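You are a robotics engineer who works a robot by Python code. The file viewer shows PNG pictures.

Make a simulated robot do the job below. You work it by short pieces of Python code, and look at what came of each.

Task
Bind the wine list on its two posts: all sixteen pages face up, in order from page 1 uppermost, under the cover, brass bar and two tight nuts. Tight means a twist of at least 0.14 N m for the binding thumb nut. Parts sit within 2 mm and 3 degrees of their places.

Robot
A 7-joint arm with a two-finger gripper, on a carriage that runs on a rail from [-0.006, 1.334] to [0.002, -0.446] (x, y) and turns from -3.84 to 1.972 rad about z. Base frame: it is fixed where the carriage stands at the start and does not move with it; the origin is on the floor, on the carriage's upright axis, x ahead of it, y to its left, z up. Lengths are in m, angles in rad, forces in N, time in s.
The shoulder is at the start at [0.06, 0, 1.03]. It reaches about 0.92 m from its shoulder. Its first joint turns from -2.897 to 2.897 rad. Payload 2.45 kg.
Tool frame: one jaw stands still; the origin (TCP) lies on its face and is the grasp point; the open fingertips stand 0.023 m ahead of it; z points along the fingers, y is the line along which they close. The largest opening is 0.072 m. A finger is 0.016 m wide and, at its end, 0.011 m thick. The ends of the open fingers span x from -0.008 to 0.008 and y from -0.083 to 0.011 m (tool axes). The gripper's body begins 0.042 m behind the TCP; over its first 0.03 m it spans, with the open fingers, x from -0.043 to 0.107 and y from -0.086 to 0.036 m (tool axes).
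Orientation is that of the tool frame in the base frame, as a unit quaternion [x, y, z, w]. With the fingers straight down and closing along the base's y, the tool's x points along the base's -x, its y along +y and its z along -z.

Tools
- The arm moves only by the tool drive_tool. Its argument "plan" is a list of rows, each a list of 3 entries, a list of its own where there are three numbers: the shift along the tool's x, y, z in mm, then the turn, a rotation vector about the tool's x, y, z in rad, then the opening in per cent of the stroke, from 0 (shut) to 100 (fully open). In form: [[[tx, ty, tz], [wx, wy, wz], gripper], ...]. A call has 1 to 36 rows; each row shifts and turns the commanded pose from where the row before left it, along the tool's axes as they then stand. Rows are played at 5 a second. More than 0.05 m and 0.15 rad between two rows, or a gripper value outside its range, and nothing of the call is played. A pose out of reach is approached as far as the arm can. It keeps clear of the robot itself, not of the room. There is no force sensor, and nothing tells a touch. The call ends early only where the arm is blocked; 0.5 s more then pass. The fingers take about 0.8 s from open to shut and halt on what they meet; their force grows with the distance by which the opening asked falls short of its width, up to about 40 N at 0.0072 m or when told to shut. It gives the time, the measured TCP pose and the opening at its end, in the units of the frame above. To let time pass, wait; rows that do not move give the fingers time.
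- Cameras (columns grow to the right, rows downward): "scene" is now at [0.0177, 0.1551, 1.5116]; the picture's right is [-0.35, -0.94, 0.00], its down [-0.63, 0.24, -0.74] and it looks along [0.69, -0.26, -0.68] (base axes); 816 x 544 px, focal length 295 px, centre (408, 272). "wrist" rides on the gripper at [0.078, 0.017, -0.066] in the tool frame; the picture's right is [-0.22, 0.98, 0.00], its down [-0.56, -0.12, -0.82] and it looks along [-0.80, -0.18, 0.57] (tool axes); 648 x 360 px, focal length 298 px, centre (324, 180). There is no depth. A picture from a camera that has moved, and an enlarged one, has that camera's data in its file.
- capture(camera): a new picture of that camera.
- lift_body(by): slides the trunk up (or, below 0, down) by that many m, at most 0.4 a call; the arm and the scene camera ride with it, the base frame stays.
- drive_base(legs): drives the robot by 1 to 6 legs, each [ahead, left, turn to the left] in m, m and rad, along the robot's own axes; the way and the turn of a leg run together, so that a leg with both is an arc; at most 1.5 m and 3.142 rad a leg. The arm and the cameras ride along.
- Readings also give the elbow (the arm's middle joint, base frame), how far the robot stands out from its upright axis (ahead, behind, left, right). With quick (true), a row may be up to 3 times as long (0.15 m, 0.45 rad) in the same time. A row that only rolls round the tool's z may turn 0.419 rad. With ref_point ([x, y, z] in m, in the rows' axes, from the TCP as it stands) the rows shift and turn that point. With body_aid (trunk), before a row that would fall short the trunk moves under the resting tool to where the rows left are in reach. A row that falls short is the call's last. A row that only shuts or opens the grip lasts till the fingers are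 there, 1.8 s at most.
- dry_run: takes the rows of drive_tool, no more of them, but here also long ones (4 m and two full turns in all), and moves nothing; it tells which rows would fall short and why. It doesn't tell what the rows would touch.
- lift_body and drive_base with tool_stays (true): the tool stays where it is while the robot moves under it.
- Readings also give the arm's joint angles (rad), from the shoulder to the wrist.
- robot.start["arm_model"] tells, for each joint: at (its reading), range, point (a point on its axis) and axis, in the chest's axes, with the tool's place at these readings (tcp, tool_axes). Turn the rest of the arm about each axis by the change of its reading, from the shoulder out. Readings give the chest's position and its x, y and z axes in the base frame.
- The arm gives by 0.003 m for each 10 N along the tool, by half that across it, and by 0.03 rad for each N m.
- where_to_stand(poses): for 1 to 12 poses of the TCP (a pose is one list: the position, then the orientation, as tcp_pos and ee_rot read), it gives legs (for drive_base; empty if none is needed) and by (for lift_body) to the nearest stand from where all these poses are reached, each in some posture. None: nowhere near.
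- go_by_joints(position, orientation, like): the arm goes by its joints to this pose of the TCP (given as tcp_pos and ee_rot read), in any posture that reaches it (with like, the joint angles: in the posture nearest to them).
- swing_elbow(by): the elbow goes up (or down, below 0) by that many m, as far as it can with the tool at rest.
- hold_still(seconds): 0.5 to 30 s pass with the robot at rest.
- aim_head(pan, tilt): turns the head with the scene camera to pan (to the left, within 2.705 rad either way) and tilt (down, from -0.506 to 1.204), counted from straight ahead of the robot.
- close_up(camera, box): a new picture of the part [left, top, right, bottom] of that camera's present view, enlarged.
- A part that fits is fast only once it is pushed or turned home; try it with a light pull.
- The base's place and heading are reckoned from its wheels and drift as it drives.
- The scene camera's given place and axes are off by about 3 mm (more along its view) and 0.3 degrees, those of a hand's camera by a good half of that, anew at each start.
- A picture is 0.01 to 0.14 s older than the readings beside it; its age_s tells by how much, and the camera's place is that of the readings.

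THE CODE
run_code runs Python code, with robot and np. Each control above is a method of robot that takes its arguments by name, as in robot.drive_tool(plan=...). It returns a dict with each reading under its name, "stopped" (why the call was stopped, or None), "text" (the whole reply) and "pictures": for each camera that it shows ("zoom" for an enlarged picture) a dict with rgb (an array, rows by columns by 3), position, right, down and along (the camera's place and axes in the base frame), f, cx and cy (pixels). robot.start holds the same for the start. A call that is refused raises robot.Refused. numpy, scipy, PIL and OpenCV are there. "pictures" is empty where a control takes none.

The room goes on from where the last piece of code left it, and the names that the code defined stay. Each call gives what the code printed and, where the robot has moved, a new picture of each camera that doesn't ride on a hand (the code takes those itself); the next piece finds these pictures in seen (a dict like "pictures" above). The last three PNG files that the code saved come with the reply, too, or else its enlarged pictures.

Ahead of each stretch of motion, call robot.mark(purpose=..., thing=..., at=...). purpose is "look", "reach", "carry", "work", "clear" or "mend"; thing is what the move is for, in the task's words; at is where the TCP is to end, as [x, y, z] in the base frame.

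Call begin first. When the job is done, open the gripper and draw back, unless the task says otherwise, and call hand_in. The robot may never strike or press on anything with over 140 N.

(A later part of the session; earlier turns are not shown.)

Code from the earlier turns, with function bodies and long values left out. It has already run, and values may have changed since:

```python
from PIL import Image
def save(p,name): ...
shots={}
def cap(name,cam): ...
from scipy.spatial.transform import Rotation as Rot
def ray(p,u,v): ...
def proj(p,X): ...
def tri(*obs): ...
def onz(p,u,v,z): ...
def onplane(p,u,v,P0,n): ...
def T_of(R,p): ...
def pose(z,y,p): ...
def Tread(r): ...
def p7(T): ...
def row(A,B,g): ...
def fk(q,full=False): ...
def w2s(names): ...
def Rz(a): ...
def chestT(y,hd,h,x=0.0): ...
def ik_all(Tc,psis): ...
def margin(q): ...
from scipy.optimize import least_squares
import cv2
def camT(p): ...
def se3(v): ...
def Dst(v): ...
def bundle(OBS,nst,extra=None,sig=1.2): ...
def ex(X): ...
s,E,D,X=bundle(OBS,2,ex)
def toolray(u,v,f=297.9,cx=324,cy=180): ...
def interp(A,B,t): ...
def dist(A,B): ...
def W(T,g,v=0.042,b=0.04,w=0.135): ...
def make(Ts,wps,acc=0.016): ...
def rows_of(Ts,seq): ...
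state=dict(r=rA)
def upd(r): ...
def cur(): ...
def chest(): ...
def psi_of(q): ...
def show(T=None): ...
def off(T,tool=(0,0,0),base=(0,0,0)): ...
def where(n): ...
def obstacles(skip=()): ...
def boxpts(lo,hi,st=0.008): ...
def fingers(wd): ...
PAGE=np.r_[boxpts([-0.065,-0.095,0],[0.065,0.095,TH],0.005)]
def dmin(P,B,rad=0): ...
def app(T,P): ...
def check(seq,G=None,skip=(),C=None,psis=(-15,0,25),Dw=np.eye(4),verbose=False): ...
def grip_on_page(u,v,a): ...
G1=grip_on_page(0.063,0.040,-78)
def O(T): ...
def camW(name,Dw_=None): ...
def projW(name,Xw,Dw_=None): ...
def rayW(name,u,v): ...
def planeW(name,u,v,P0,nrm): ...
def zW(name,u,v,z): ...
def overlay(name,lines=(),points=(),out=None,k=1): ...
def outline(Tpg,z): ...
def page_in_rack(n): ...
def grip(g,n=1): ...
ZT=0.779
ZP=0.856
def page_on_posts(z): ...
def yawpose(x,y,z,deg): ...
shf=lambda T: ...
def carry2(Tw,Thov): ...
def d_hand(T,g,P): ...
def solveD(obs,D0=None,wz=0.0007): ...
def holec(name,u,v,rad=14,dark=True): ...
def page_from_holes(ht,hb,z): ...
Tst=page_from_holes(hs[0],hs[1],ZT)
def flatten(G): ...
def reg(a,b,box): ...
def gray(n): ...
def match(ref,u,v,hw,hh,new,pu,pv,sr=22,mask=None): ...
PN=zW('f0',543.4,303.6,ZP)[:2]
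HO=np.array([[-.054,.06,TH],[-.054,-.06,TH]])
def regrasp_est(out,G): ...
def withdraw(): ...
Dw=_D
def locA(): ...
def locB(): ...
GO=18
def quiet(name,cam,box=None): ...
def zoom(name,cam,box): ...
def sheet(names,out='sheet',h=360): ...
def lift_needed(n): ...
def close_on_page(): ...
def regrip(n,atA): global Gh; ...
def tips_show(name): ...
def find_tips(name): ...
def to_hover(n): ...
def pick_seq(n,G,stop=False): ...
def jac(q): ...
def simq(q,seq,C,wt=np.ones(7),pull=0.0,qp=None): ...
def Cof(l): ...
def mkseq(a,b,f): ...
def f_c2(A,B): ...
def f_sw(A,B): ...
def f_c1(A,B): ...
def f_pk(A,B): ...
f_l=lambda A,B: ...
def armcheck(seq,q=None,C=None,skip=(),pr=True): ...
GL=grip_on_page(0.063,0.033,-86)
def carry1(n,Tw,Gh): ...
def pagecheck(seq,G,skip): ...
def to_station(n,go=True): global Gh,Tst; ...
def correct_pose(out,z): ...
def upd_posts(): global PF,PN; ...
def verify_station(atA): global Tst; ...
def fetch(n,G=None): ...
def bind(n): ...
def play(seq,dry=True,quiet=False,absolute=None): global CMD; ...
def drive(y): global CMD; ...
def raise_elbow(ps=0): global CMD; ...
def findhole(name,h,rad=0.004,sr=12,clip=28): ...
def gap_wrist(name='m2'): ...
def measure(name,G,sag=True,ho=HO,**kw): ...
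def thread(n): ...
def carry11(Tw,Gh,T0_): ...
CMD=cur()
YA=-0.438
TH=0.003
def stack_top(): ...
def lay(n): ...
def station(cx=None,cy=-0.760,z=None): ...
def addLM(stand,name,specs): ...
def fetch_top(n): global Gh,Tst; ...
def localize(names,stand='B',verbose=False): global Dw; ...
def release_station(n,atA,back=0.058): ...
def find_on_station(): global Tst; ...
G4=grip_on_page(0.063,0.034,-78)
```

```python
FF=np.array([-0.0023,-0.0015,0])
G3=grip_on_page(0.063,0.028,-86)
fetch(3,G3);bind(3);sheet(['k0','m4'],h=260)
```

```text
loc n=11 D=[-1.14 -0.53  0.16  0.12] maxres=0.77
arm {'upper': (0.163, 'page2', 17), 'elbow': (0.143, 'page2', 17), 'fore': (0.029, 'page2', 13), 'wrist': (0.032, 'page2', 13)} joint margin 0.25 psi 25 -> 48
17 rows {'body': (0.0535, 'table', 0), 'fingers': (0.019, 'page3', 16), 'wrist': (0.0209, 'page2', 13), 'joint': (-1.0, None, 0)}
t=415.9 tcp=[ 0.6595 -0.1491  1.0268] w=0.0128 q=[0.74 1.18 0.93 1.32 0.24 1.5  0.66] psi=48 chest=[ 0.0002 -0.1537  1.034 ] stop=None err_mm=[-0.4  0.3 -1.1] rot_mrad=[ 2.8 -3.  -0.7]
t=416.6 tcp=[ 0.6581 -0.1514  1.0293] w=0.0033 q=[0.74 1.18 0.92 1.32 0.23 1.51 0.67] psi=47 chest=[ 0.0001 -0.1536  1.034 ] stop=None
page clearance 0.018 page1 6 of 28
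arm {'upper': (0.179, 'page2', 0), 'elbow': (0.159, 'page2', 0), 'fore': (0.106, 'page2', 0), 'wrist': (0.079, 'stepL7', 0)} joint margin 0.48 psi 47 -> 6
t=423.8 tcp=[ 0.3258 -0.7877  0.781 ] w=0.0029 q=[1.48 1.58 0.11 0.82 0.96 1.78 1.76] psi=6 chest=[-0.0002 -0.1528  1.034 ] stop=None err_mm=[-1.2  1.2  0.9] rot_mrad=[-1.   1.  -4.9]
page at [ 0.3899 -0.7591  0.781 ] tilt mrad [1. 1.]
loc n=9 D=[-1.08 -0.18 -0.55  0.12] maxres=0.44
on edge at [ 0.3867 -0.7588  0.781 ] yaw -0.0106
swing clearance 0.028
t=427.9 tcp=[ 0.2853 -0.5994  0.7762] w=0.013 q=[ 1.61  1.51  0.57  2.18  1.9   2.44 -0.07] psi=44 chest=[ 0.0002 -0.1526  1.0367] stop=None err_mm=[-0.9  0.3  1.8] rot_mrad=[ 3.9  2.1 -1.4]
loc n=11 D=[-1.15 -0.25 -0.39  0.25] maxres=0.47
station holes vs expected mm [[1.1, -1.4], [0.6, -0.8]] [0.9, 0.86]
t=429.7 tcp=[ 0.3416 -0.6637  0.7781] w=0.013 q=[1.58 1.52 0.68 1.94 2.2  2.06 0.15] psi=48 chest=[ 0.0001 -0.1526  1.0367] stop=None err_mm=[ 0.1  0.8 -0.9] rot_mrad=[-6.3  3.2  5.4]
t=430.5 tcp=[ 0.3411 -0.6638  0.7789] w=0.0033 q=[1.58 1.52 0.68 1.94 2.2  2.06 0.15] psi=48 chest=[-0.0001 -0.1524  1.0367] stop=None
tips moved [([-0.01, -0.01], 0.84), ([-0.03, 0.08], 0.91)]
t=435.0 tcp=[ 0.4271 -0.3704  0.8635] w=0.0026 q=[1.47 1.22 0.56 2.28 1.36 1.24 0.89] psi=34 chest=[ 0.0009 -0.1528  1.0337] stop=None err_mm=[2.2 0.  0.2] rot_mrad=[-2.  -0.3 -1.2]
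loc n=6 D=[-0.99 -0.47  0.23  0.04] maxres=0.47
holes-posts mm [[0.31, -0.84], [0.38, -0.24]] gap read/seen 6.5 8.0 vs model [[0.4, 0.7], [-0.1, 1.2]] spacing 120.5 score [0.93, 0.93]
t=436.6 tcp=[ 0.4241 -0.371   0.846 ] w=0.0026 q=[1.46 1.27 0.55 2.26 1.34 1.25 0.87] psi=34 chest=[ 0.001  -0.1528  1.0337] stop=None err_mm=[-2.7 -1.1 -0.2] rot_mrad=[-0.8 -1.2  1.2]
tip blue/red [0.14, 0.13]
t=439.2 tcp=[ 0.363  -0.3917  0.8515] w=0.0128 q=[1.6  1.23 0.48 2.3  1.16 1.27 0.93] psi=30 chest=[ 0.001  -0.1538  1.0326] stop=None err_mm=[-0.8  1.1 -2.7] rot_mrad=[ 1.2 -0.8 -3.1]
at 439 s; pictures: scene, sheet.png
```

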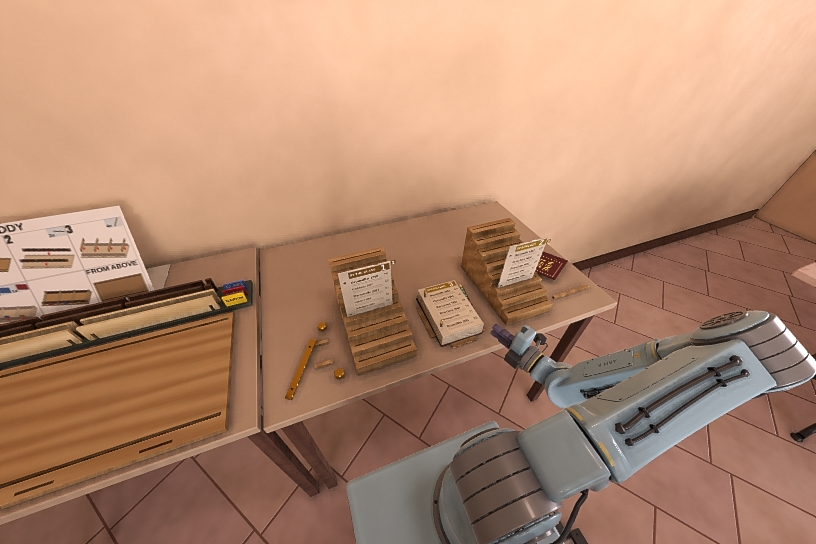

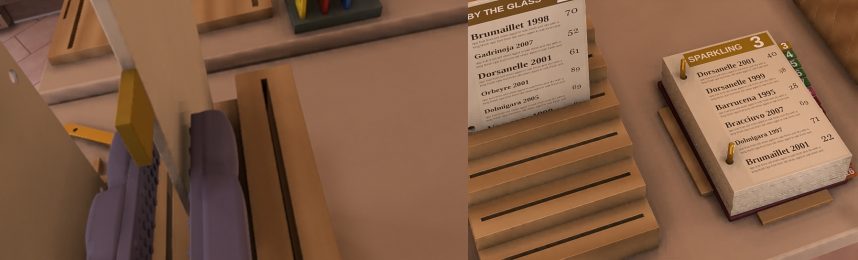

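```python
robot.mark(purpose='reach',thing='page 2',at=list(O(page_in_rack(2)@G1)[:3,3]))
drive(YA);locA();shots['fA1']=shots['la1'];shots['fA0']=shots['la0']
addLM('A','fA1',[(765,305,24,26,0.795),(60,480,24,14,0.811),(100,520,20,20,0.80),(252,408,12,14,0.785),(376,482,16,12,0.785)])
DwC={}
def keep(name,cam,box=None): quiet(name,cam,box);DwC[name]=Dw.copy()
keep('cv0','wrist')
fetch(2);keep('cv1','scene',[430,240,540,320]);keep('cv2','wrist')
sheet(['cv1','cv0','cv2'])
```

```text
loc n=6 D=[-1.64 -0.19 -1.35 -0.14] maxres=0.94
loc n=11 D=[-1.64 -0.19 -1.34 -0.14] maxres=0.94
arm {'upper': (0.326, 'table', 15), 'elbow': (0.307, 'table', 15), 'fore': (0.078, 'table', 7), 'wrist': (0.066, 'table', 4)} joint margin 0.3 psi 31 -> 54
16 rows {'body': (0.0473, 'table', 0), 'fingers': (0.0196, 'page2', 15), 'wrist': (0.0648, 'table', 5), 'joint': (-1.0, None, 0)}
t=446.4 tcp=[ 0.5173 -0.6103  0.9598] w=0.0128 q=[ 1.22  1.24  1.02  1.56 -0.21  1.61  0.61] psi=54 chest=[ 0.002  -0.4375  1.031 ] stop=None err_mm=[ 0.5  1.1 -0.3] rot_mrad=[-0.8 -0.  -1.3]
t=447.2 tcp=[ 0.5171 -0.61    0.9599] w=0.0032 q=[ 1.22  1.24  1.02  1.56 -0.21  1.61  0.61] psi=54 chest=[ 0.0019 -0.4374  1.031 ] stop=None
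page clearance 0.024 stepR3 0 of 17
arm {'upper': (0.337, 'table', 0), 'elbow': (0.324, 'table', 0), 'fore': (0.143, 'stepR4', 0), 'wrist': (0.089, 'stepR4', 0)} joint margin 0.55 psi 54 -> 23
t=452.2 tcp=[ 0.33   -0.7986  0.7796] w=0.0024 q=[1.66 1.35 0.36 1.93 0.98 1.43 1.1 ] psi=24 chest=[ 0.002  -0.4384  1.0334] stop=None err_mm=[ 1.8  0.5 -0.7] rot_mrad=[ 1.7 -6.9 -0.4]
page at [ 0.3893 -0.7595  0.78  ] tilt mrad [-6.9 -1.7]
loc n=7 D=[-1.85 -0.18 -1.37  0.29] maxres=1.12
on edge at [ 0.39   -0.7586  0.7804] yaw 0.0003
at 452 s; pictures: scene, sheet.png
```

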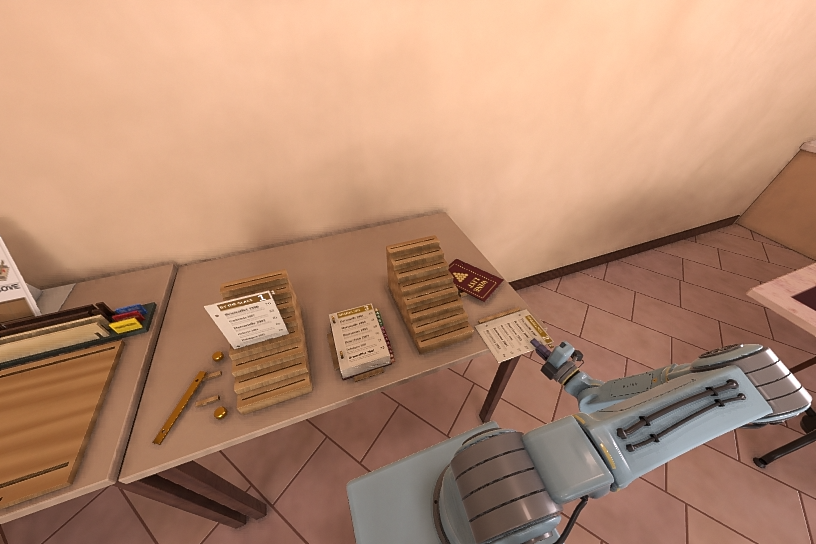

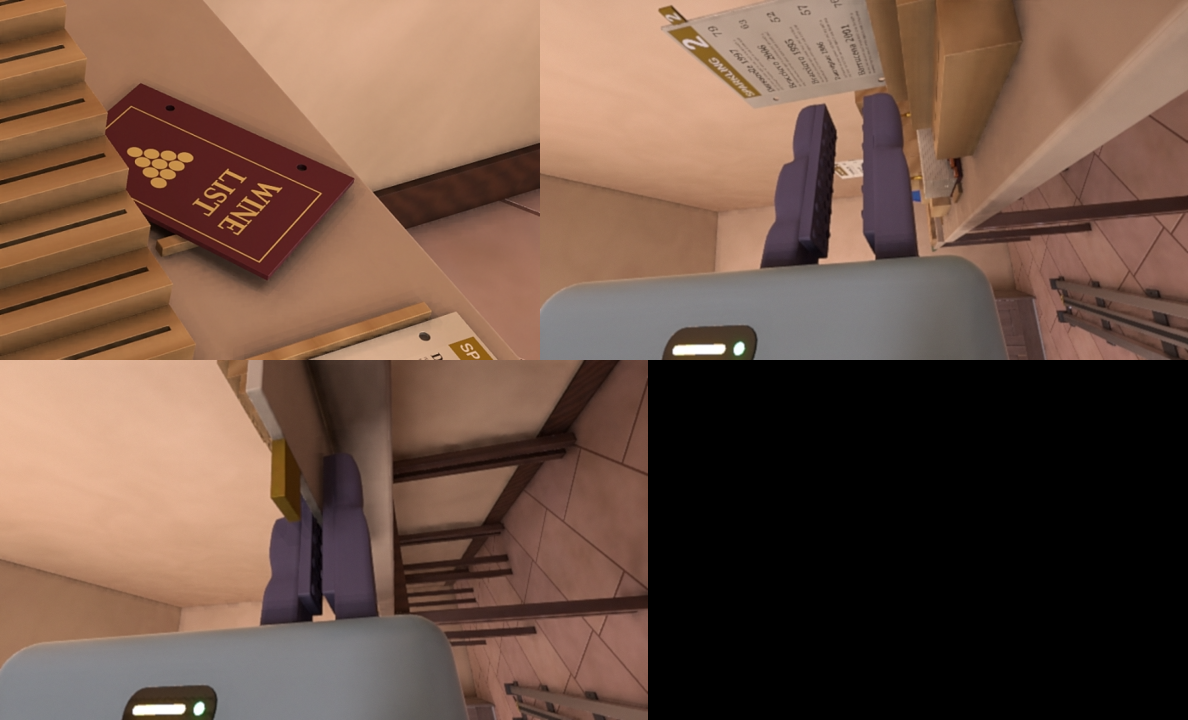

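```python
keep('cv1','scene',[430,240,540,320])
bind(2);shots['p2done']=shots['m4']
robot.mark(purpose='reach',thing='page 1',at=list(O(page_in_rack(1)@GL)[:3,3]))
raise_elbow(10)
fetch(1);sheet(['p2done','k0'],h=260)
```

```text
swing clearance 0.016
t=456.6 tcp=[ 0.2717 -0.8742  0.774 ] w=0.0128 q=[ 1.92  1.73  0.8   2.23  1.83  2.15 -0.28] psi=68 chest=[ 0.0015 -0.4369  1.0304] stop=None err_mm=[ 1.1  0.2 -0.2] rot_mrad=[ 7.7 -2.9 -5. ]
loc n=9 D=[-1.06 -0.45 -0.15  0.09] maxres=0.53
station holes vs expected mm [[0.4, 0.1], [0.5, -0.0]] [0.82, 0.8]
t=461.1 tcp=[ 0.3424 -0.6649  0.7797] w=0.0128 q=[ 1.76  1.69  0.92  1.96  2.13  1.91 -0.08] psi=68 chest=[ 0.0008 -0.1558  1.0297] stop=None err_mm=[-1.2 -1.9  0.6] rot_mrad=[4.2 0.7 0.6]
t=461.9 tcp=[ 0.3438 -0.6653  0.7809] w=0.0031 q=[ 1.76  1.69  0.92  1.96  2.12  1.92 -0.08] psi=68 chest=[ 0.0007 -0.1557  1.0297] stop=None
tips moved [([0.17, -0.11], 0.83), ([-0.11, 0.01], 0.85)]
t=466.4 tcp=[ 0.4296 -0.3709  0.8638] w=0.0029 q=[1.7  1.42 0.85 2.29 1.46 0.82 0.96] psi=56 chest=[ 0.0011 -0.155   1.031 ] stop=None err_mm=[ 2.  -1.2  0.4] rot_mrad=[3.9 0.7 2.6]
loc n=7 D=[-0.96 -0.96  0.92 -0.07] maxres=0.61
holes-posts mm [[2.49, 0.52], [2.75, 0.27]] gap read/seen 7.1 7.7 vs model [[3.4, 2.7], [2.9, 2.9]] spacing 120.6 score [0.94, 0.93]
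loc n=7 D=[-0.98 -0.89  0.86 -0.07] maxres=0.59
holes-posts mm [[-0.22, -0.32], [-0.0, -0.56]] gap read/seen 3.5 4.2 vs model [[0.4, -0.7], [-0.2, -0.7]] spacing 120.6 score [0.93, 0.92]
t=468.3 tcp=[ 0.4265 -0.371   0.8457] w=0.0029 q=[1.7  1.45 0.82 2.26 1.43 0.83 0.96] psi=56 chest=[ 0.0012 -0.1551  1.031 ] stop=None err_mm=[-0.4 -0.3 -0.4] rot_mrad=[ 2.   0.4 -2. ]
tip blue/red [0.14, 0.13]
t=470.6 tcp=[ 0.3656 -0.3919  0.8537] w=0.0129 q=[1.84 1.38 0.76 2.32 1.21 0.86 1.1 ] psi=50 chest=[ 0.0017 -0.1565  1.0283] stop=None err_mm=[0.3 1.1 1.7] rot_mrad=[ 0.8  1.2 -1.2]
elbow by 0.093
t=472.2 tcp=[ 0.3657 -0.3922  0.8538] w=0.0129 q=[1.4  1.14 0.27 2.31 1.12 1.57 0.82] psi=16 chest=[ 0.001  -0.1552  1.0303] stop=None
loc n=8 D=[-0.97 -0.59  0.51  0.14] maxres=0.43
arm {'upper': (0.307, 'stack', 18), 'elbow': (0.299, 'stack', 18), 'fore': (0.067, 'stack', 11), 'wrist': (0.067, 'stack', 11)} joint margin 0.25 psi 18 -> 41
15 rows {'body': (0.0502, 'table', 0), 'fingers': (0.0204, 'page1', 14), 'wrist': (0.0642, 'stack', 11), 'joint': (-1.0, None, 0)}
t=476.6 tcp=[ 0.5523 -0.1506  0.9718] w=0.0129 q=[0.87 1.08 0.8  1.78 0.41 1.37 0.37] psi=40 chest=[ 0.0009 -0.1557  1.0296] stop=None err_mm=[ 0.5 -1.1 -1.1] rot_mrad=[-5.2 -1.1 -2.5]
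t=477.6 tcp=[ 0.5514 -0.1511  0.971 ] w=0.0031 q=[0.87 1.08 0.8  1.78 0.41 1.38 0.37] psi=40 chest=[ 0.0008 -0.1556  1.0296] stop=None
page clearance 0.025 stepL4 0 of 23
arm {'upper': (0.261, 'table', 28), 'elbow': (0.241, 'table', 28), 'fore': (0.105, 'post2', 0), 'wrist': (0.076, 'stepL5', 0)} joint margin 0.44 psi 39 -> -11
t=483.8 tcp=[ 0.3252 -0.7915  0.7805] w=0.0028 q=[ 1.37  1.57 -0.19  0.83  1.14  1.98  1.67] psi=-12 chest=[ 0.0005 -0.1554  1.0306] stop=None err_mm=[-1.9 -0.8  0.4] rot_mrad=[ 0.9  3.  -3.5]
page at [ 0.3892 -0.761   0.7805] tilt mrad [ 3.  -0.9]
loc n=8 D=[-1.11 -0.38 -0.26  0.12] maxres=0.41
on edge at [ 0.3867 -0.7591  0.7805] yaw -0.0062
at 484 s; pictures: scene, sheet.png
```

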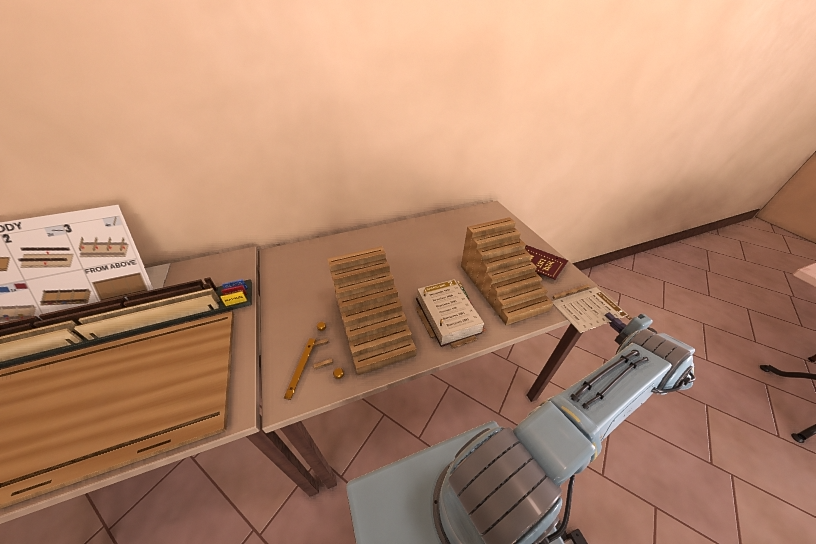

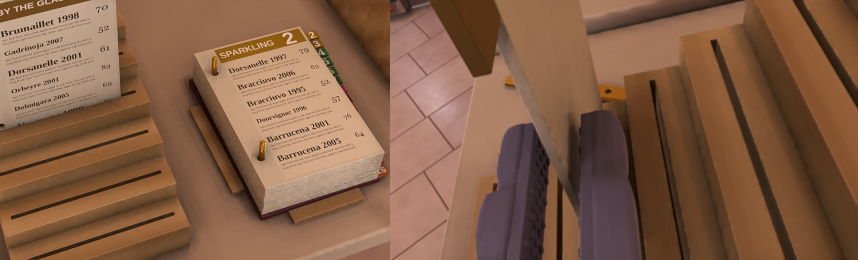

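```python
release_station(1,False);regrip(1,False);upd_posts();to_hover(1);thread(1)
keep('t1w','wrist');lay(1);locB();keep('cv3','scene',[510,230,590,290])
keep('s1','wrist',[290,0,560,190])
overlay('s1',[outline(page_on_posts(stack_top()),0),[np.r_[PN,stack_top()],np.r_[PN,ZP]]],k=1.5);sheet(['t1w','m4'])
```

```text
swing clearance 0.031
t=487.8 tcp=[ 0.285  -0.5993  0.7739] w=0.0127 q=[1.27 1.36 0.23 2.19 2.07 2.61 0.27] psi=17 chest=[ 0.0004 -0.1552  1.0306] stop=None err_mm=[-1.2  0.2 -0.5] rot_mrad=[-3.   0.9  1.9]
loc n=9 D=[-0.99 -0.46  0.16  0.01] maxres=0.35
station holes vs expected mm [[0.7, -0.7], [0.6, -0.5]] [0.89, 0.88]
t=489.4 tcp=[ 0.3427 -0.6649  0.7802] w=0.0127 q=[1.38 1.38 0.45 1.96 2.35 2.13 0.38] psi=30 chest=[ 0.0004 -0.1553  1.0306] stop=None err_mm=[ 1.9 -0.8  1. ] rot_mrad=[-2.8 -0.5 -2.9]
t=490.2 tcp=[ 0.3413 -0.6645  0.7807] w=0.0035 q=[1.39 1.38 0.45 1.96 2.35 2.13 0.38] psi=30 chest=[ 0.0003 -0.1552  1.0307] stop=None
tips moved [([-0.34, 0.2], 0.87), ([-0.01, -0.06], 0.9)]
t=494.7 tcp=[ 0.4255 -0.3713  0.865 ] w=0.003 q=[1.23 1.12 0.3  2.3  1.29 1.61 0.79] psi=17 chest=[ 0.0001 -0.1555  1.0311] stop=None err_mm=[-0.2 -1.6  1.5] rot_mrad=[-3.1  0.5 -2.2]
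loc n=7 D=[-1.   -0.99  0.99 -0.04] maxres=0.37
holes-posts mm [[-0.27, -0.6], [-0.62, 0.01]] gap read/seen 7.7 8.2 vs model [[2.3, 2.9], [1.4, 3.3]] spacing 120.9 score [0.93, 0.92]
t=496.3 tcp=[ 0.4253 -0.3697  0.847 ] w=0.003 q=[1.23 1.16 0.29 2.27 1.28 1.61 0.77] psi=17 chest=[ 0.0001 -0.1556  1.0311] stop=None err_mm=[-0.6  1.3 -0.5] rot_mrad=[ 3.1 -0.5  1.2]
tip blue/red [0.14, 0.12]
t=498.3 tcp=[ 0.3639 -0.392   0.851 ] w=0.0128 q=[1.36 1.14 0.22 2.31 1.11 1.63 0.78] psi=13 chest=[-0.     -0.1555  1.0311] stop=None err_mm=[-0.2 -0.4 -1. ] rot_mrad=[-5.1  0.1 -3.1]
loc n=8 D=[-1.02 -0.82  0.85  0.12] maxres=0.36
at 498 s; pictures: scene, s1_o.png, sheet.png
```

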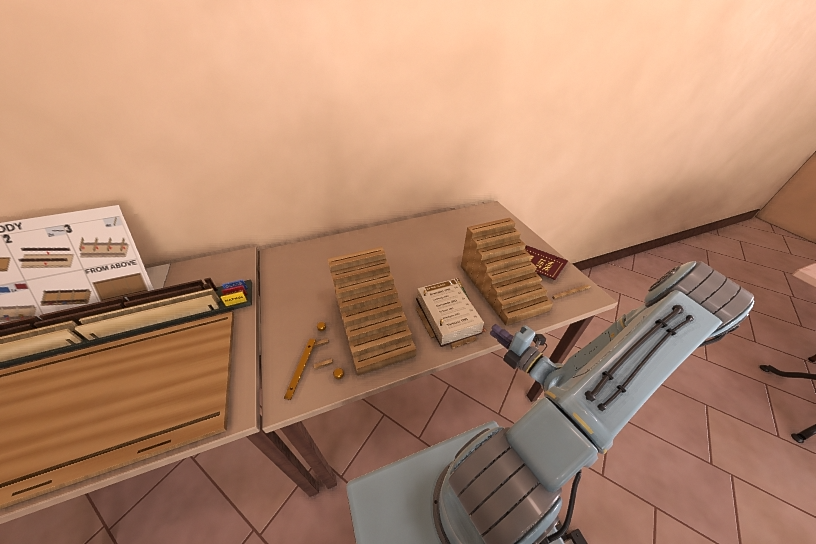

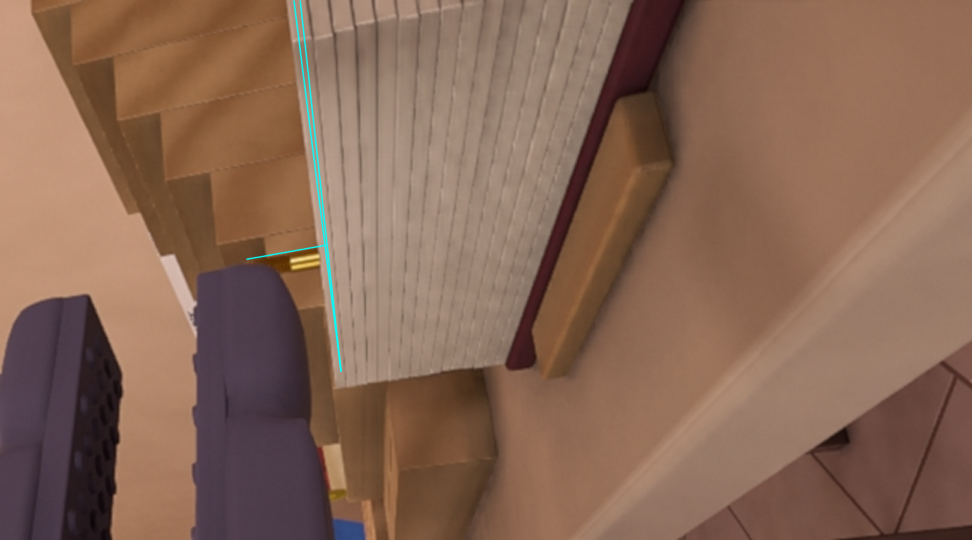

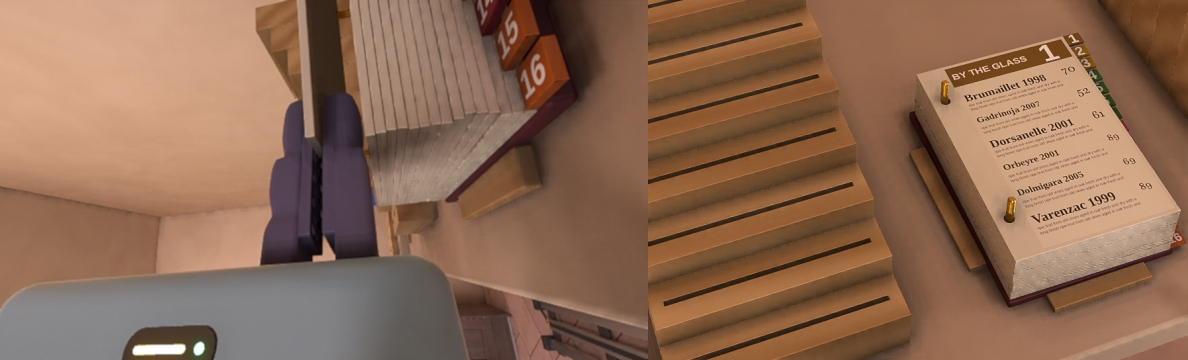

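```python
save(shots['cv1'],'cv1.png');save(shots['cv3'],'cv3.png')
im=shots['d0']['rgb'][200:360,420:648];Image.fromarray(cv2.resize(im,None,fx=3,fy=3,interpolation=cv2.INTER_CUBIC)).save('t.png')
print(shots['cv1']['f'],shots['cv3']['f'])
```

```text
2005.5 2674.1
at 498 s; pictures: cv1.png, cv3.png, t.png
```

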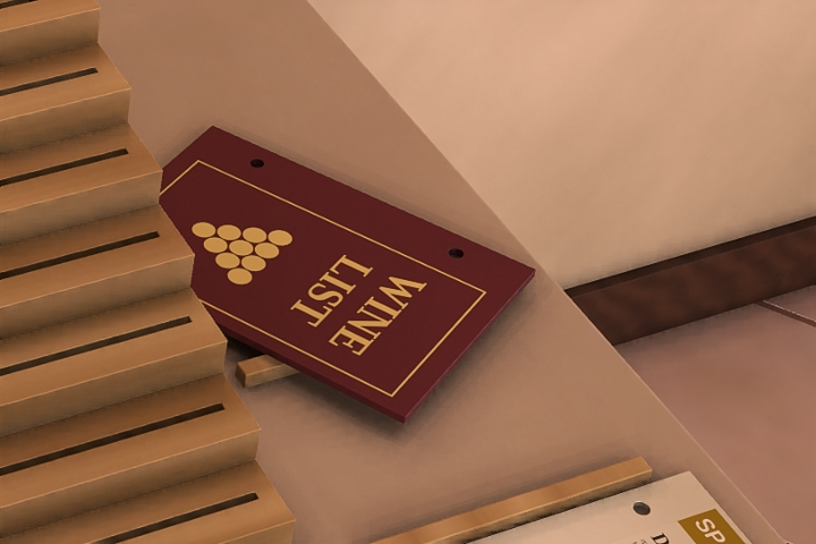

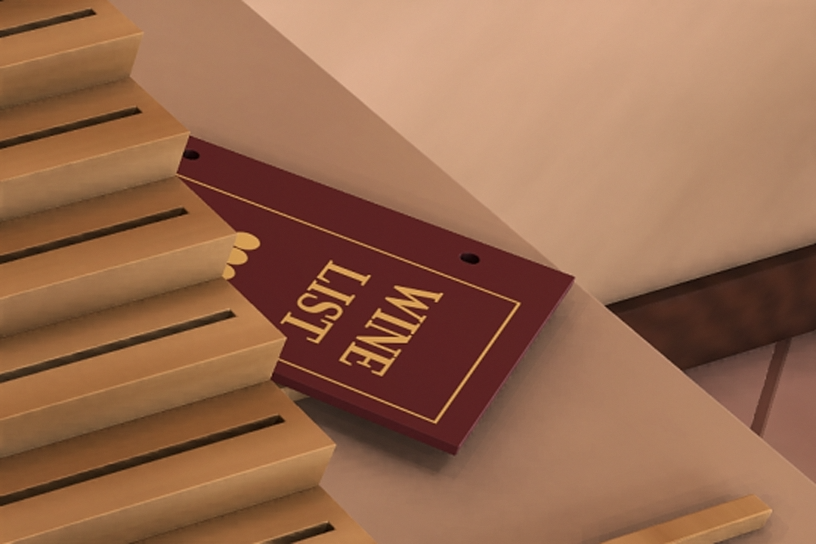

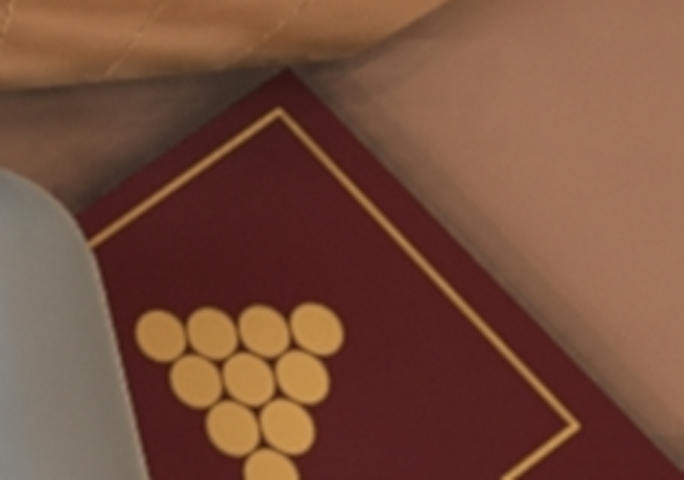

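```python
DwC['b2']=D[1];DwC['d0']=D[1];DwC['w4']=np.eye(4);DwC['b0']=D[1]
CO={'cv1':dict(TL=(535,268.5),TR=(405,417),BL=(213,125),hT=(456,253),hB=(257,163),fTL=(486,293),fTR=(392,395),fBL=(198,161)),
'cv3':dict(TL=(574,277),TR=(456,448),hT=(470,258),hB=(191,155),fTL=(520,303),fTR=(437,421)),
'b2':dict(TR=(322,198),BL=(299,343),BR=(411,295),hT=(232,278),hB=(293,326),fTR=(321,210),fBR=(399,293),fBL=(319,332)),
'w4':dict(TR=(311,79),TL=(164,199),hT=(248,223),hB=(452,313),fTR=(323,104),fTL=(217,188)),
'd0':dict(BR=(516.0,222.7),fBR=(513,236.7),fBL=(612,341.7))}
def cpts(p):
    w,h,uh,fl,fr,fv=p
    return dict(TL=(-w,h),TR=(w,h),BL=(-w,-h),BR=(w,-h),hT=(uh,.06),hB=(uh,-.06),fTL=(fl,fv),fTR=(fr,fv),fBL=(fl,-fv),fBR=(fr,-fv))
def cres(x):
    T=se3(x[:6]);P=cpts(x[6:12]);o=[]
    for i,(n,d) in enumerate(CO.items()):
        for k,uv in d.items(): o+=list((projW(n,app(T,[*P[k],0])+x[12+3*i:15+3*i],DwC[n])-uv)/(1.0 if n!='d0' else 0.6))
    return np.r_[o,x[12:]/0.0008]
s=least_squares(cres,np.r_[0.64,-0.76,0.79,0,0,np.radians(120),0.067,0.098,-0.055,-0.04,0.058,0.088,np.zeros(15)],x_scale=1e-3)
Tcv=se3(s.x[:6]);print(np.sqrt(np.mean(s.fun**2)),s.x[6:12],(s.x[12:]*1000).round(1));print(Tcv,np.degrees(np.arccos(Tcv[2,2])))
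for k,v in cpts(s.x[6:12]).items(): print(k,app(Tcv,[*v,0]))
Dw0=Dw.copy();Dw=DwC['cv1']
print('strip2 top',zW('cv1',237,363,0.789),zW('cv1',243,375,0.789),zW('cv1',295,373,0.779),'strip1',zW('cv1',640,457,0.789),zW('cv1',652,468,0.789),'table right',zW('cv1',306,0,ZT),zW('cv1',612,345,ZT))
Dw=Dw0
```

```text
0.9534044585576409 [ 0.0679  0.0975 -0.0547 -0.0366  0.0587  0.0861] [ 0.1  0.5  0.2  1.   0.6  0.1  0.1 -1.2  0.1  0.5  0.3  0.6 -1.7 -0.3 -1. ]
[[-0.4905 -0.8697  0.0551  0.6396]
 [ 0.8711 -0.4911  0.0025 -0.7485]
 [ 0.0249  0.0492  0.9985  0.7901]
 [ 0.      0.      0.      1.    ]] 3.1631800300963966
TL [ 0.5881 -0.8556  0.7932]
TR [ 0.5215 -0.7372  0.7966]
BL [ 0.7578 -0.7598  0.7836]
BR [ 0.6911 -0.6414  0.787 ]
hT [ 0.6143 -0.8256  0.7917]
hB [ 0.7186 -0.7667  0.7858]
fTL [ 0.5827 -0.8226  0.7934]
fTR [ 0.536  -0.7396  0.7958]
fBL [ 0.7324 -0.7381  0.785 ]
fBR [ 0.6857 -0.6551  0.7873]
strip2 top [ 0.587 -0.683  0.789] [ 0.5788 -0.682   0.789 ] [ 0.5786 -0.7124  0.779 ] strip1 [ 0.4663 -0.8323  0.789 ] [ 0.4587 -0.8335  0.789 ] table right [ 0.8489 -0.8708  0.779 ] [ 0.5392 -0.8716  0.779 ]
at 498 s; pictures: none, as the robot has not moved
```

```python
TCV=0.004
Tcv0=off(Tcv,(0,0,-TCV))            # cover frame: origin on its back
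Cc=app(Tcv0,[0.0679,0.0975,0]);dh=np.array([0.987,-0.149,0]);dh/=np.linalg.norm(dh)
def pitched(th,P,zt=0.0):
    """tool pitched down by th along dh, with its point (0,0,zt) at P"""
    th=np.radians(th);z=dh*np.cos(th)-np.array([0,0,np.sin(th)]);T=pose(z,[0,0,-1],P);return off(T,(0,0,-zt))
th=35;h0=0.021;zt=(ZT+h0-Cc[2])/np.sin(np.radians(th));Tg=pitched(th,Cc,zt);print(Cc,zt,Tg[:3,3])
robot.mark(purpose='reach',thing='cover',at=list(O(Tg)[:3,3]))
drive(YA);locA()
pre=off(Tg,base=-0.022*dh+[0,0,0.004])
m=off(pre,base=-0.035*dh+[0,0,0.04])
seq=make(cur(),[W(O(m),30,b=0.03),W(O(pre),30,v=0.012)])
armcheck(seq);check(seq,Dw=Dw,psis=(20,));print(robot.dry_run(plan=rows_of(cur(),seq))['text'])
for uv in [(405,255),(430,262),(448,285),(466,360)]:
    c,d=toolray(*uv);print(uv,((c+d*(0.022-c[0])/d[0])*1000).round(1))
sheet(['la0'],h=200)
```

```text
[ 0.5213 -0.7372  0.7926] 0.01288810178987237 [ 0.5109 -0.7357  0.8   ]
loc n=8 D=[-1.77 -0.4  -1.15 -0.15] maxres=0.72
arm {'upper': (0.343, 'table', 10), 'elbow': (0.344, 'stepR3', 10), 'fore': (0.081, 'table', 10), 'wrist': (0.037, 'table', 10)} joint margin 0.2 psi 12 -> 0
11 rows {'body': (0.0196, 'table', 10), 'fingers': (0.0003, 'table', 10), 'wrist': (0.0388, 'table', 10), 'joint': (0.2051, None, 3), 'arm': (0.0733, 'table', 10)}
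every row is in reach
(405, 255) [ 22.   19.9 -45. ]
(430, 262) [ 22.   24.1 -46.7]
(448, 285) [ 22.   26.3 -51. ]
(466, 360) [ 22.   26.4 -62.2]
at 500 s; pictures: scene, sheet.png
```

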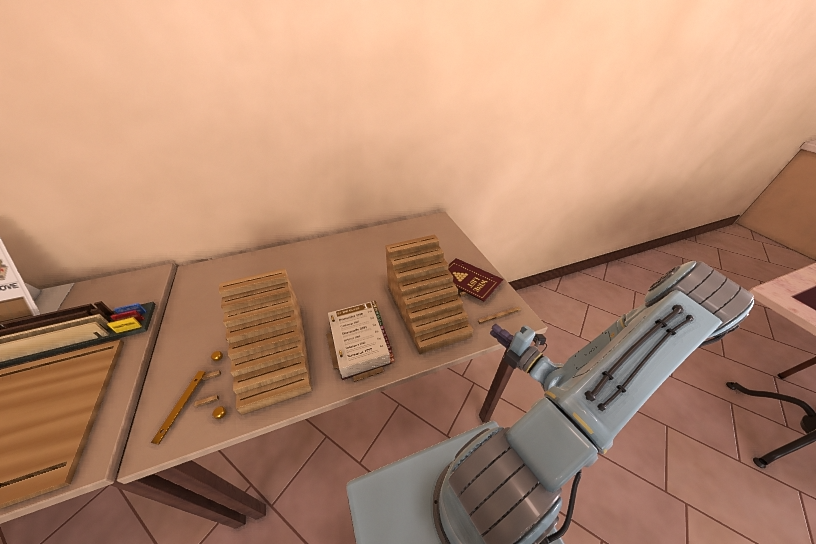

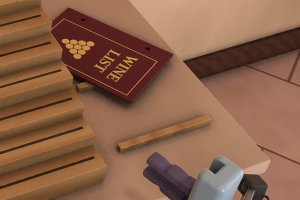

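```python
play(seq)
keep('cw0','wrist',[220,0,480,170]);keep('cs0','scene',[450,265,530,325])
def coutl(T,z): return app(T,[[-.0679,-.0975,z],[.0679,-.0975,z],[.0679,.0975,z],[-.0679,.0975,z],[-.0679,-.0975,z]])
Tw=Dw@cur();print(Tw[:3,3])
ft=app(Tw,[[0.008,0,0.023],[-0.008,0,0.023]]);fl=ft.copy();fl[:,2]=ZT
overlay('cw0',[coutl(Tcv0,0),coutl(Tcv0,TCV),[[0.579,-0.835,0.789],[0.579,-0.683,0.789],[0.579,-0.683,ZT],[0.579,-0.835,ZT]],fl],k=1.5)
overlay('cs0',[coutl(Tcv0,TCV)],points=app(Tw,[[0.008,-0.0216,0.023],[-0.008,-0.0216,0.023],[0.008,0,0.023],[-0.008,0,0.023]]))
```

```text
t=503.5 tcp=[ 0.492  -0.7323  0.8051] w=0.0221 q=[ 0.76  0.96 -0.    2.19  2.22  1.13  1.26] psi=-0 chest=[ 0.0008 -0.4393  1.03  ] stop=None err_mm=[ 0.6 -0.9  1. ] rot_mrad=[-1.2  2.3 -2. ]
[ 0.4897 -0.7333  0.805 ]
at 504 s; pictures: scene, cw0_o.png, cs0_o.png
```

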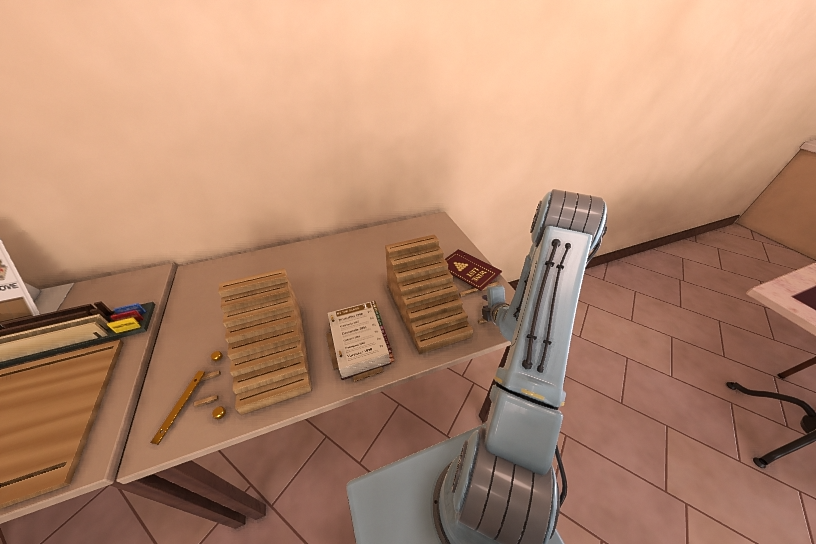

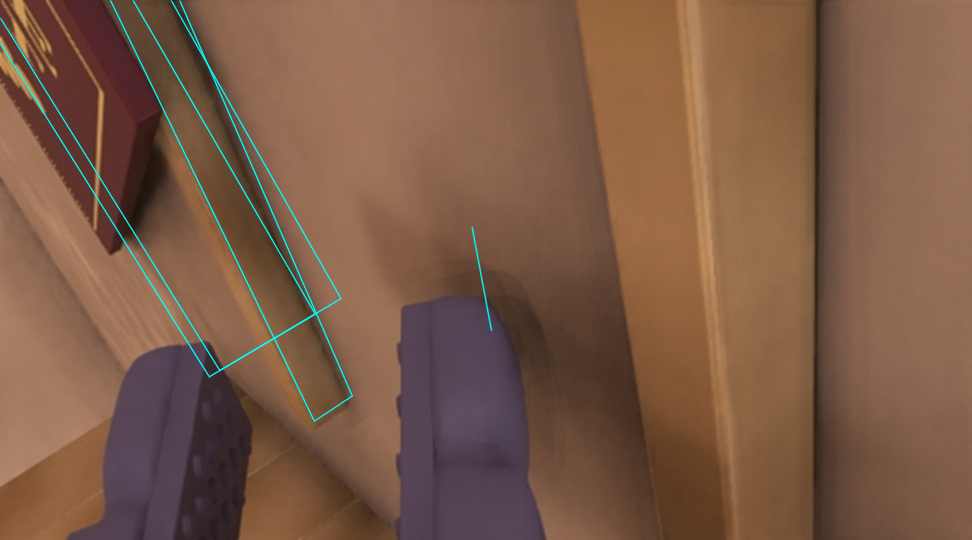

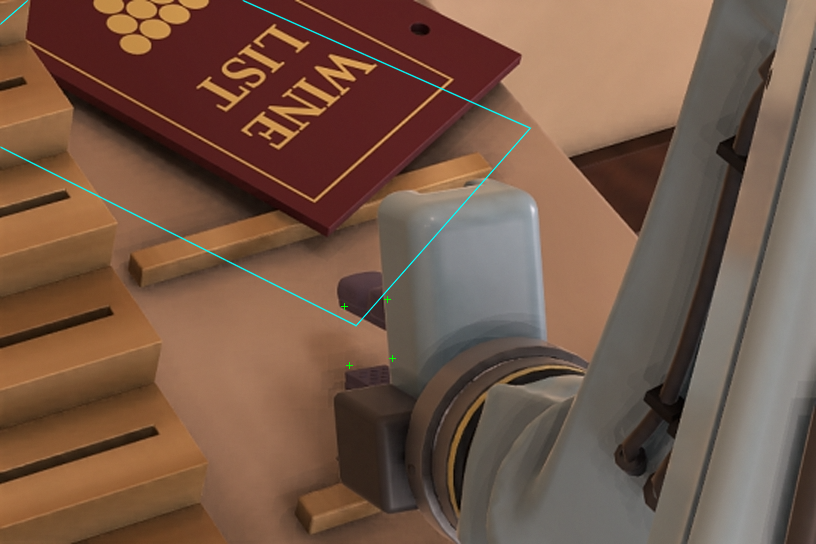

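```python
CP=boxpts([-.0679,-.0975,0],[.0679,.0975,TCV],0.003)
print([float(round(d_hand(Dw@T,g,app(Tcv0,CP))[0],3)) for T,g in seq])
print([(Dw@T)[:3,3].round(3).tolist() for T,g in seq]);print(state['r']['text'])
keep('cs1','scene',[425,230,525,310]);keep('cw1','wrist');keep('cs2','scene',[120,230,420,460])
save(shots['cs1'],'cs1.png');save(shots['cw1'],'cw1.png');save(shots['cs2'],'cs2.png')
```

```text
[0.144, 0.128, 0.112, 0.096, 0.08, 0.067, 0.053, 0.042, 0.031, 0.021, 0.012]
[[0.371, -0.681, 0.85], [0.385, -0.689, 0.849], [0.401, -0.698, 0.848], [0.417, -0.706, 0.847], [0.432, -0.715, 0.846], [0.446, -0.722, 0.844], [0.458, -0.727, 0.838], [0.467, -0.729, 0.83], [0.475, -0.73, 0.821], [0.482, -0.731, 0.812], [0.489, -0.732, 0.804]]
time_s: 503.5
tcp_pos: [0.492, -0.7323, 0.8051]
ee_rot: [-0.579, 0.673, -0.35, 0.3]
gripper_width: 0.0221
joint angles: [0.759, 0.956, -0.003, 2.19, 2.224, 1.131, 1.262]
elbow: [0.3175, -0.6819, 1.2341]
joints allow a turn about the tool's z of: [2.618, -5.236]
trunk travel left (down, up): [-0.514, 0.076]
robot x, y, heading: [-0.003, -0.4362, -0.002]
stands out: [0.528, 0.228, 1.984, 0.389]
chest position: [0.0008, -0.4393, 1.03]
chest axes: [[1.0, -0.0001, 0.0], [0.0001, 1.0, 0.0], [0.0, 0.0, 1.0]]
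head pan, tilt: [-0.363, 0.744]
at 504 s; pictures: cs1.png, cw1.png, cs2.png
```

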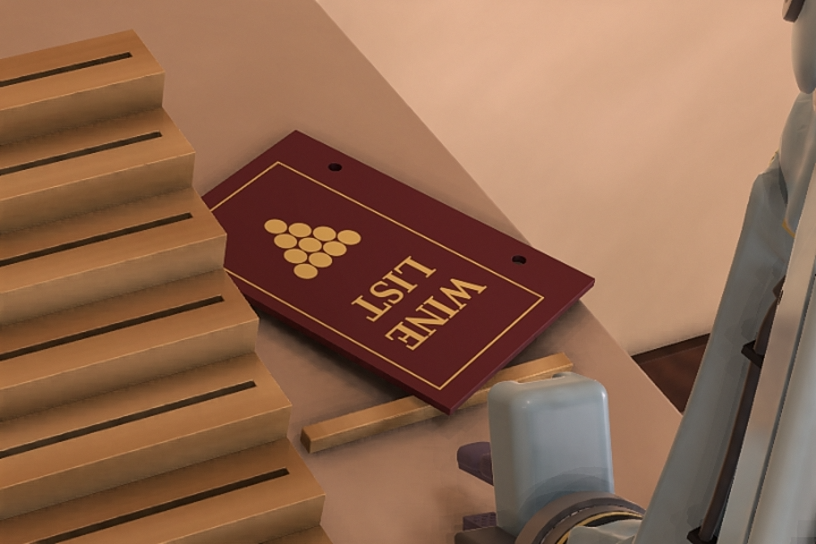

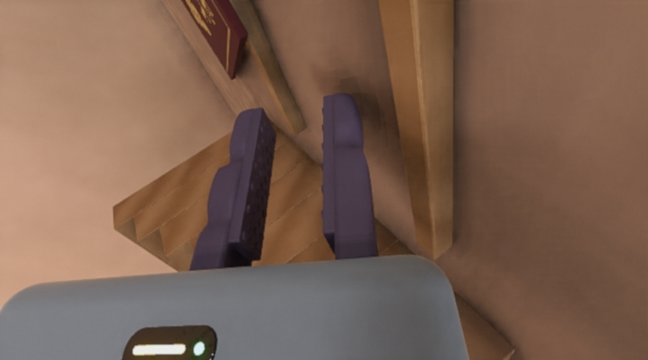

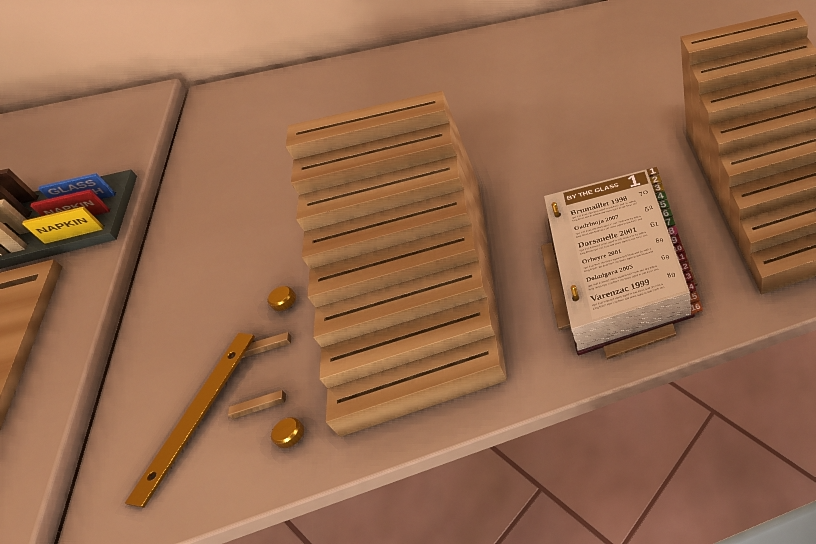

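```python
dims=s.x[6:12].copy()
def fit_cover(CO,x0):
    P=cpts(dims)
    def res(x):
        T=se3(x[:6]);o=[]
        for i,(n,d) in enumerate(CO.items()):
            for k,uv in d.items(): o+=list(projW(n,app(T,[*P[k],0])+x[6+3*i:9+3*i],DwC[n])-uv)
        zmin=app(T,[[*P[k],-TCV] for k in('TL','TR','BL','BR')])[:,2].min()
        return np.r_[o,x[6:]/0.0008,(zmin-ZT)/0.0007]
    r_=least_squares(res,np.r_[x0,np.zeros(3*len(CO))],x_scale=1e-3);T=se3(r_.x[:6])
    print('rms',np.sqrt(np.mean(r_.fun**2)).round(2),(r_.x[6:]*1000).round(1),'normal',T[:3,2],'v',T[:3,1],'centre',T[:3,3])
    for k in('TL','TR','BL','BR'): print(k,app(T,[*P[k],-TCV]))
    return off(T,(0,0,-TCV)),r_.x[:6]
Tcv1,xc=fit_cover({'cs1':dict(TL=(595,279),TR=(450,408),BL=(297,129),hT=(519,259),hB=(335,167),fTL=(543,297),fTR=(441,389),fBL=(278,162)),
 'cw0':dict(TR=(93.2,80),fTR=(67.2,61),fBR=(64,152.5),BR=(74,169))},s.x[:6]+[0.05,0,0,0,0,0])
```

```text
rms 1.22 [-0.4 -0.5  0.3  0.4  0.5  1. ] normal [ 0.0464 -0.0013  0.9989] v [-0.903  -0.4276  0.0413] centre [ 0.6854 -0.7732  0.7895]
TL [ 0.6261 -0.8763  0.7881]
TR [ 0.5681 -0.7535  0.7909]
BL [ 0.8023 -0.7929  0.78  ]
BR [ 0.7442 -0.6701  0.7829]
at 504 s; pictures: none, as the robot has not moved
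```

```python
Cc=app(Tcv1,[0.0679,0.0975,0]);Cc[2]=0.7902
dh=Tcv1[:3,3]-Cc;dh[2]=0;dh/=np.linalg.norm(dh);print(dh)
th=42
def slip_pose(back,h0):
    """pad tip 'back' before the corner, TCP h0 above the table"""
    P=Cc-dh*back;P[2]=ZT+h0-0.023*np.sin(np.radians(th));return pitched(th,P,0.023)
robot.mark(purpose='reach',thing='cover',at=list(O(slip_pose(-0.005,0.022))[:3,3]))
seq=make(cur(),[W(O(slip_pose(0.02,0.029)),30,v=0.02,b=0.008),W(O(slip_pose(0.006,0.0235)),30,v=0.006)])
armcheck(seq);play(seq)
def look_corner(name):
    keep(name,'wrist',[260,30,400,140]);Tw=Dw@cur();print('pad tip',app(Tw,[0,0,0.023]))
    ft=app(Tw,[[0.008,0,0.023],[-0.008,0,0.023]]);fl=ft.copy();fl[:,2]=ZT
    overlay(name,[coutl(Tcv1,0)[1:4],ft,fl,[[0.579,-0.835,0.789],[0.579,-0.683,0.789],[0.579,-0.683,ZT],[0.579,-0.835,ZT]]],k=1.5)
look_corner('cw2');zoom('cs3','scene',[440,255,510,310]);sheet(['cs3'])
```

```text
[ 0.9862 -0.1658  0.    ]
arm {'upper': (0.341, 'table', 5), 'elbow': (0.336, 'stepR3', 5), 'fore': (0.082, 'stepR1', 5), 'wrist': (0.038, 'strip', 5)} joint margin 0.42 psi 0 -> 0
t=505.0 tcp=[ 0.5463 -0.7467  0.8032] w=0.0221 q=[0.68 0.95 0.   2.   2.31 0.78 1.52] psi=0 chest=[ 0.0007 -0.4392  1.0301] stop=None err_mm=[-1.4  1.9  0.6] rot_mrad=[ 4.3 -2.9 -1.4]
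pad tip [ 0.5609 -0.7505  0.7877]
at 505 s; pictures: scene, cw2_o.png, sheet.png
```

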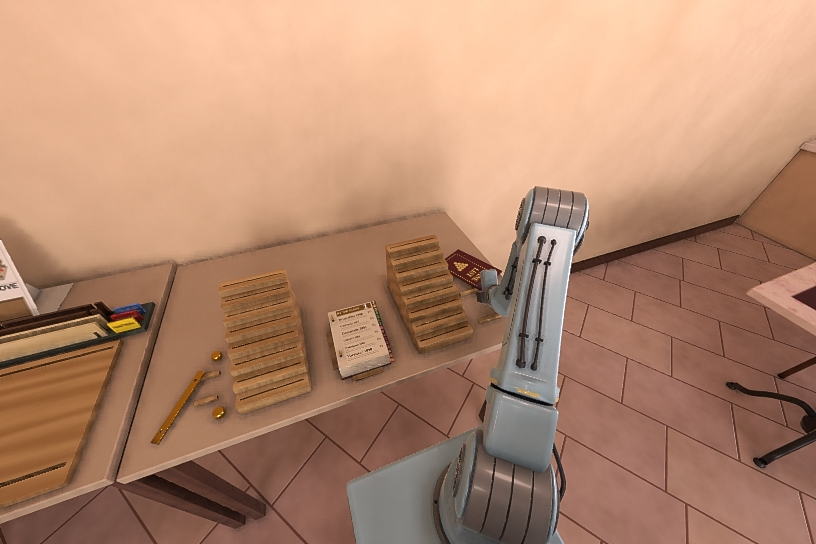

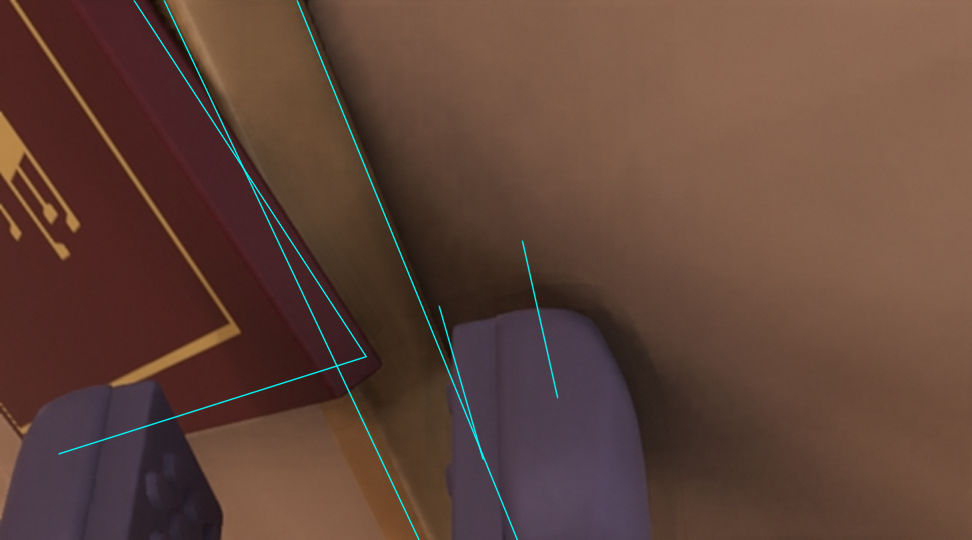

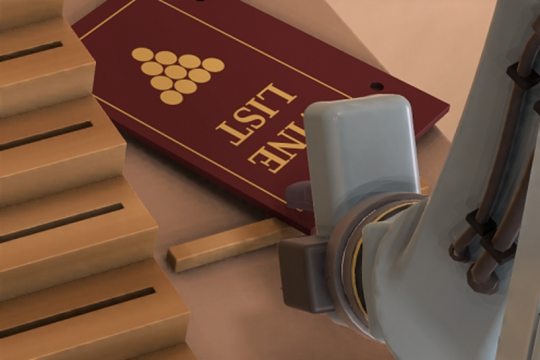

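```python
seq=make(cur(),[W(O(slip_pose(0.005,0.0215)),30,v=0.002,b=0.0005),W(O(slip_pose(-0.005,0.0215)),30,v=0.003)])
play(seq);look_corner('cw3')
```

```text
t=506.5 tcp=[ 0.5564 -0.7506  0.8035] w=0.0221 q=[0.68 0.96 0.   1.96 2.31 0.75 1.54] psi=0 chest=[ 0.0007 -0.4396  1.0303] stop=None err_mm=[-2.1 -0.1  2.9] rot_mrad=[-3.7 -0.4 -0.4]
pad tip [ 0.571  -0.7545  0.788 ]
at 507 s; pictures: scene, cw3_o.png
```

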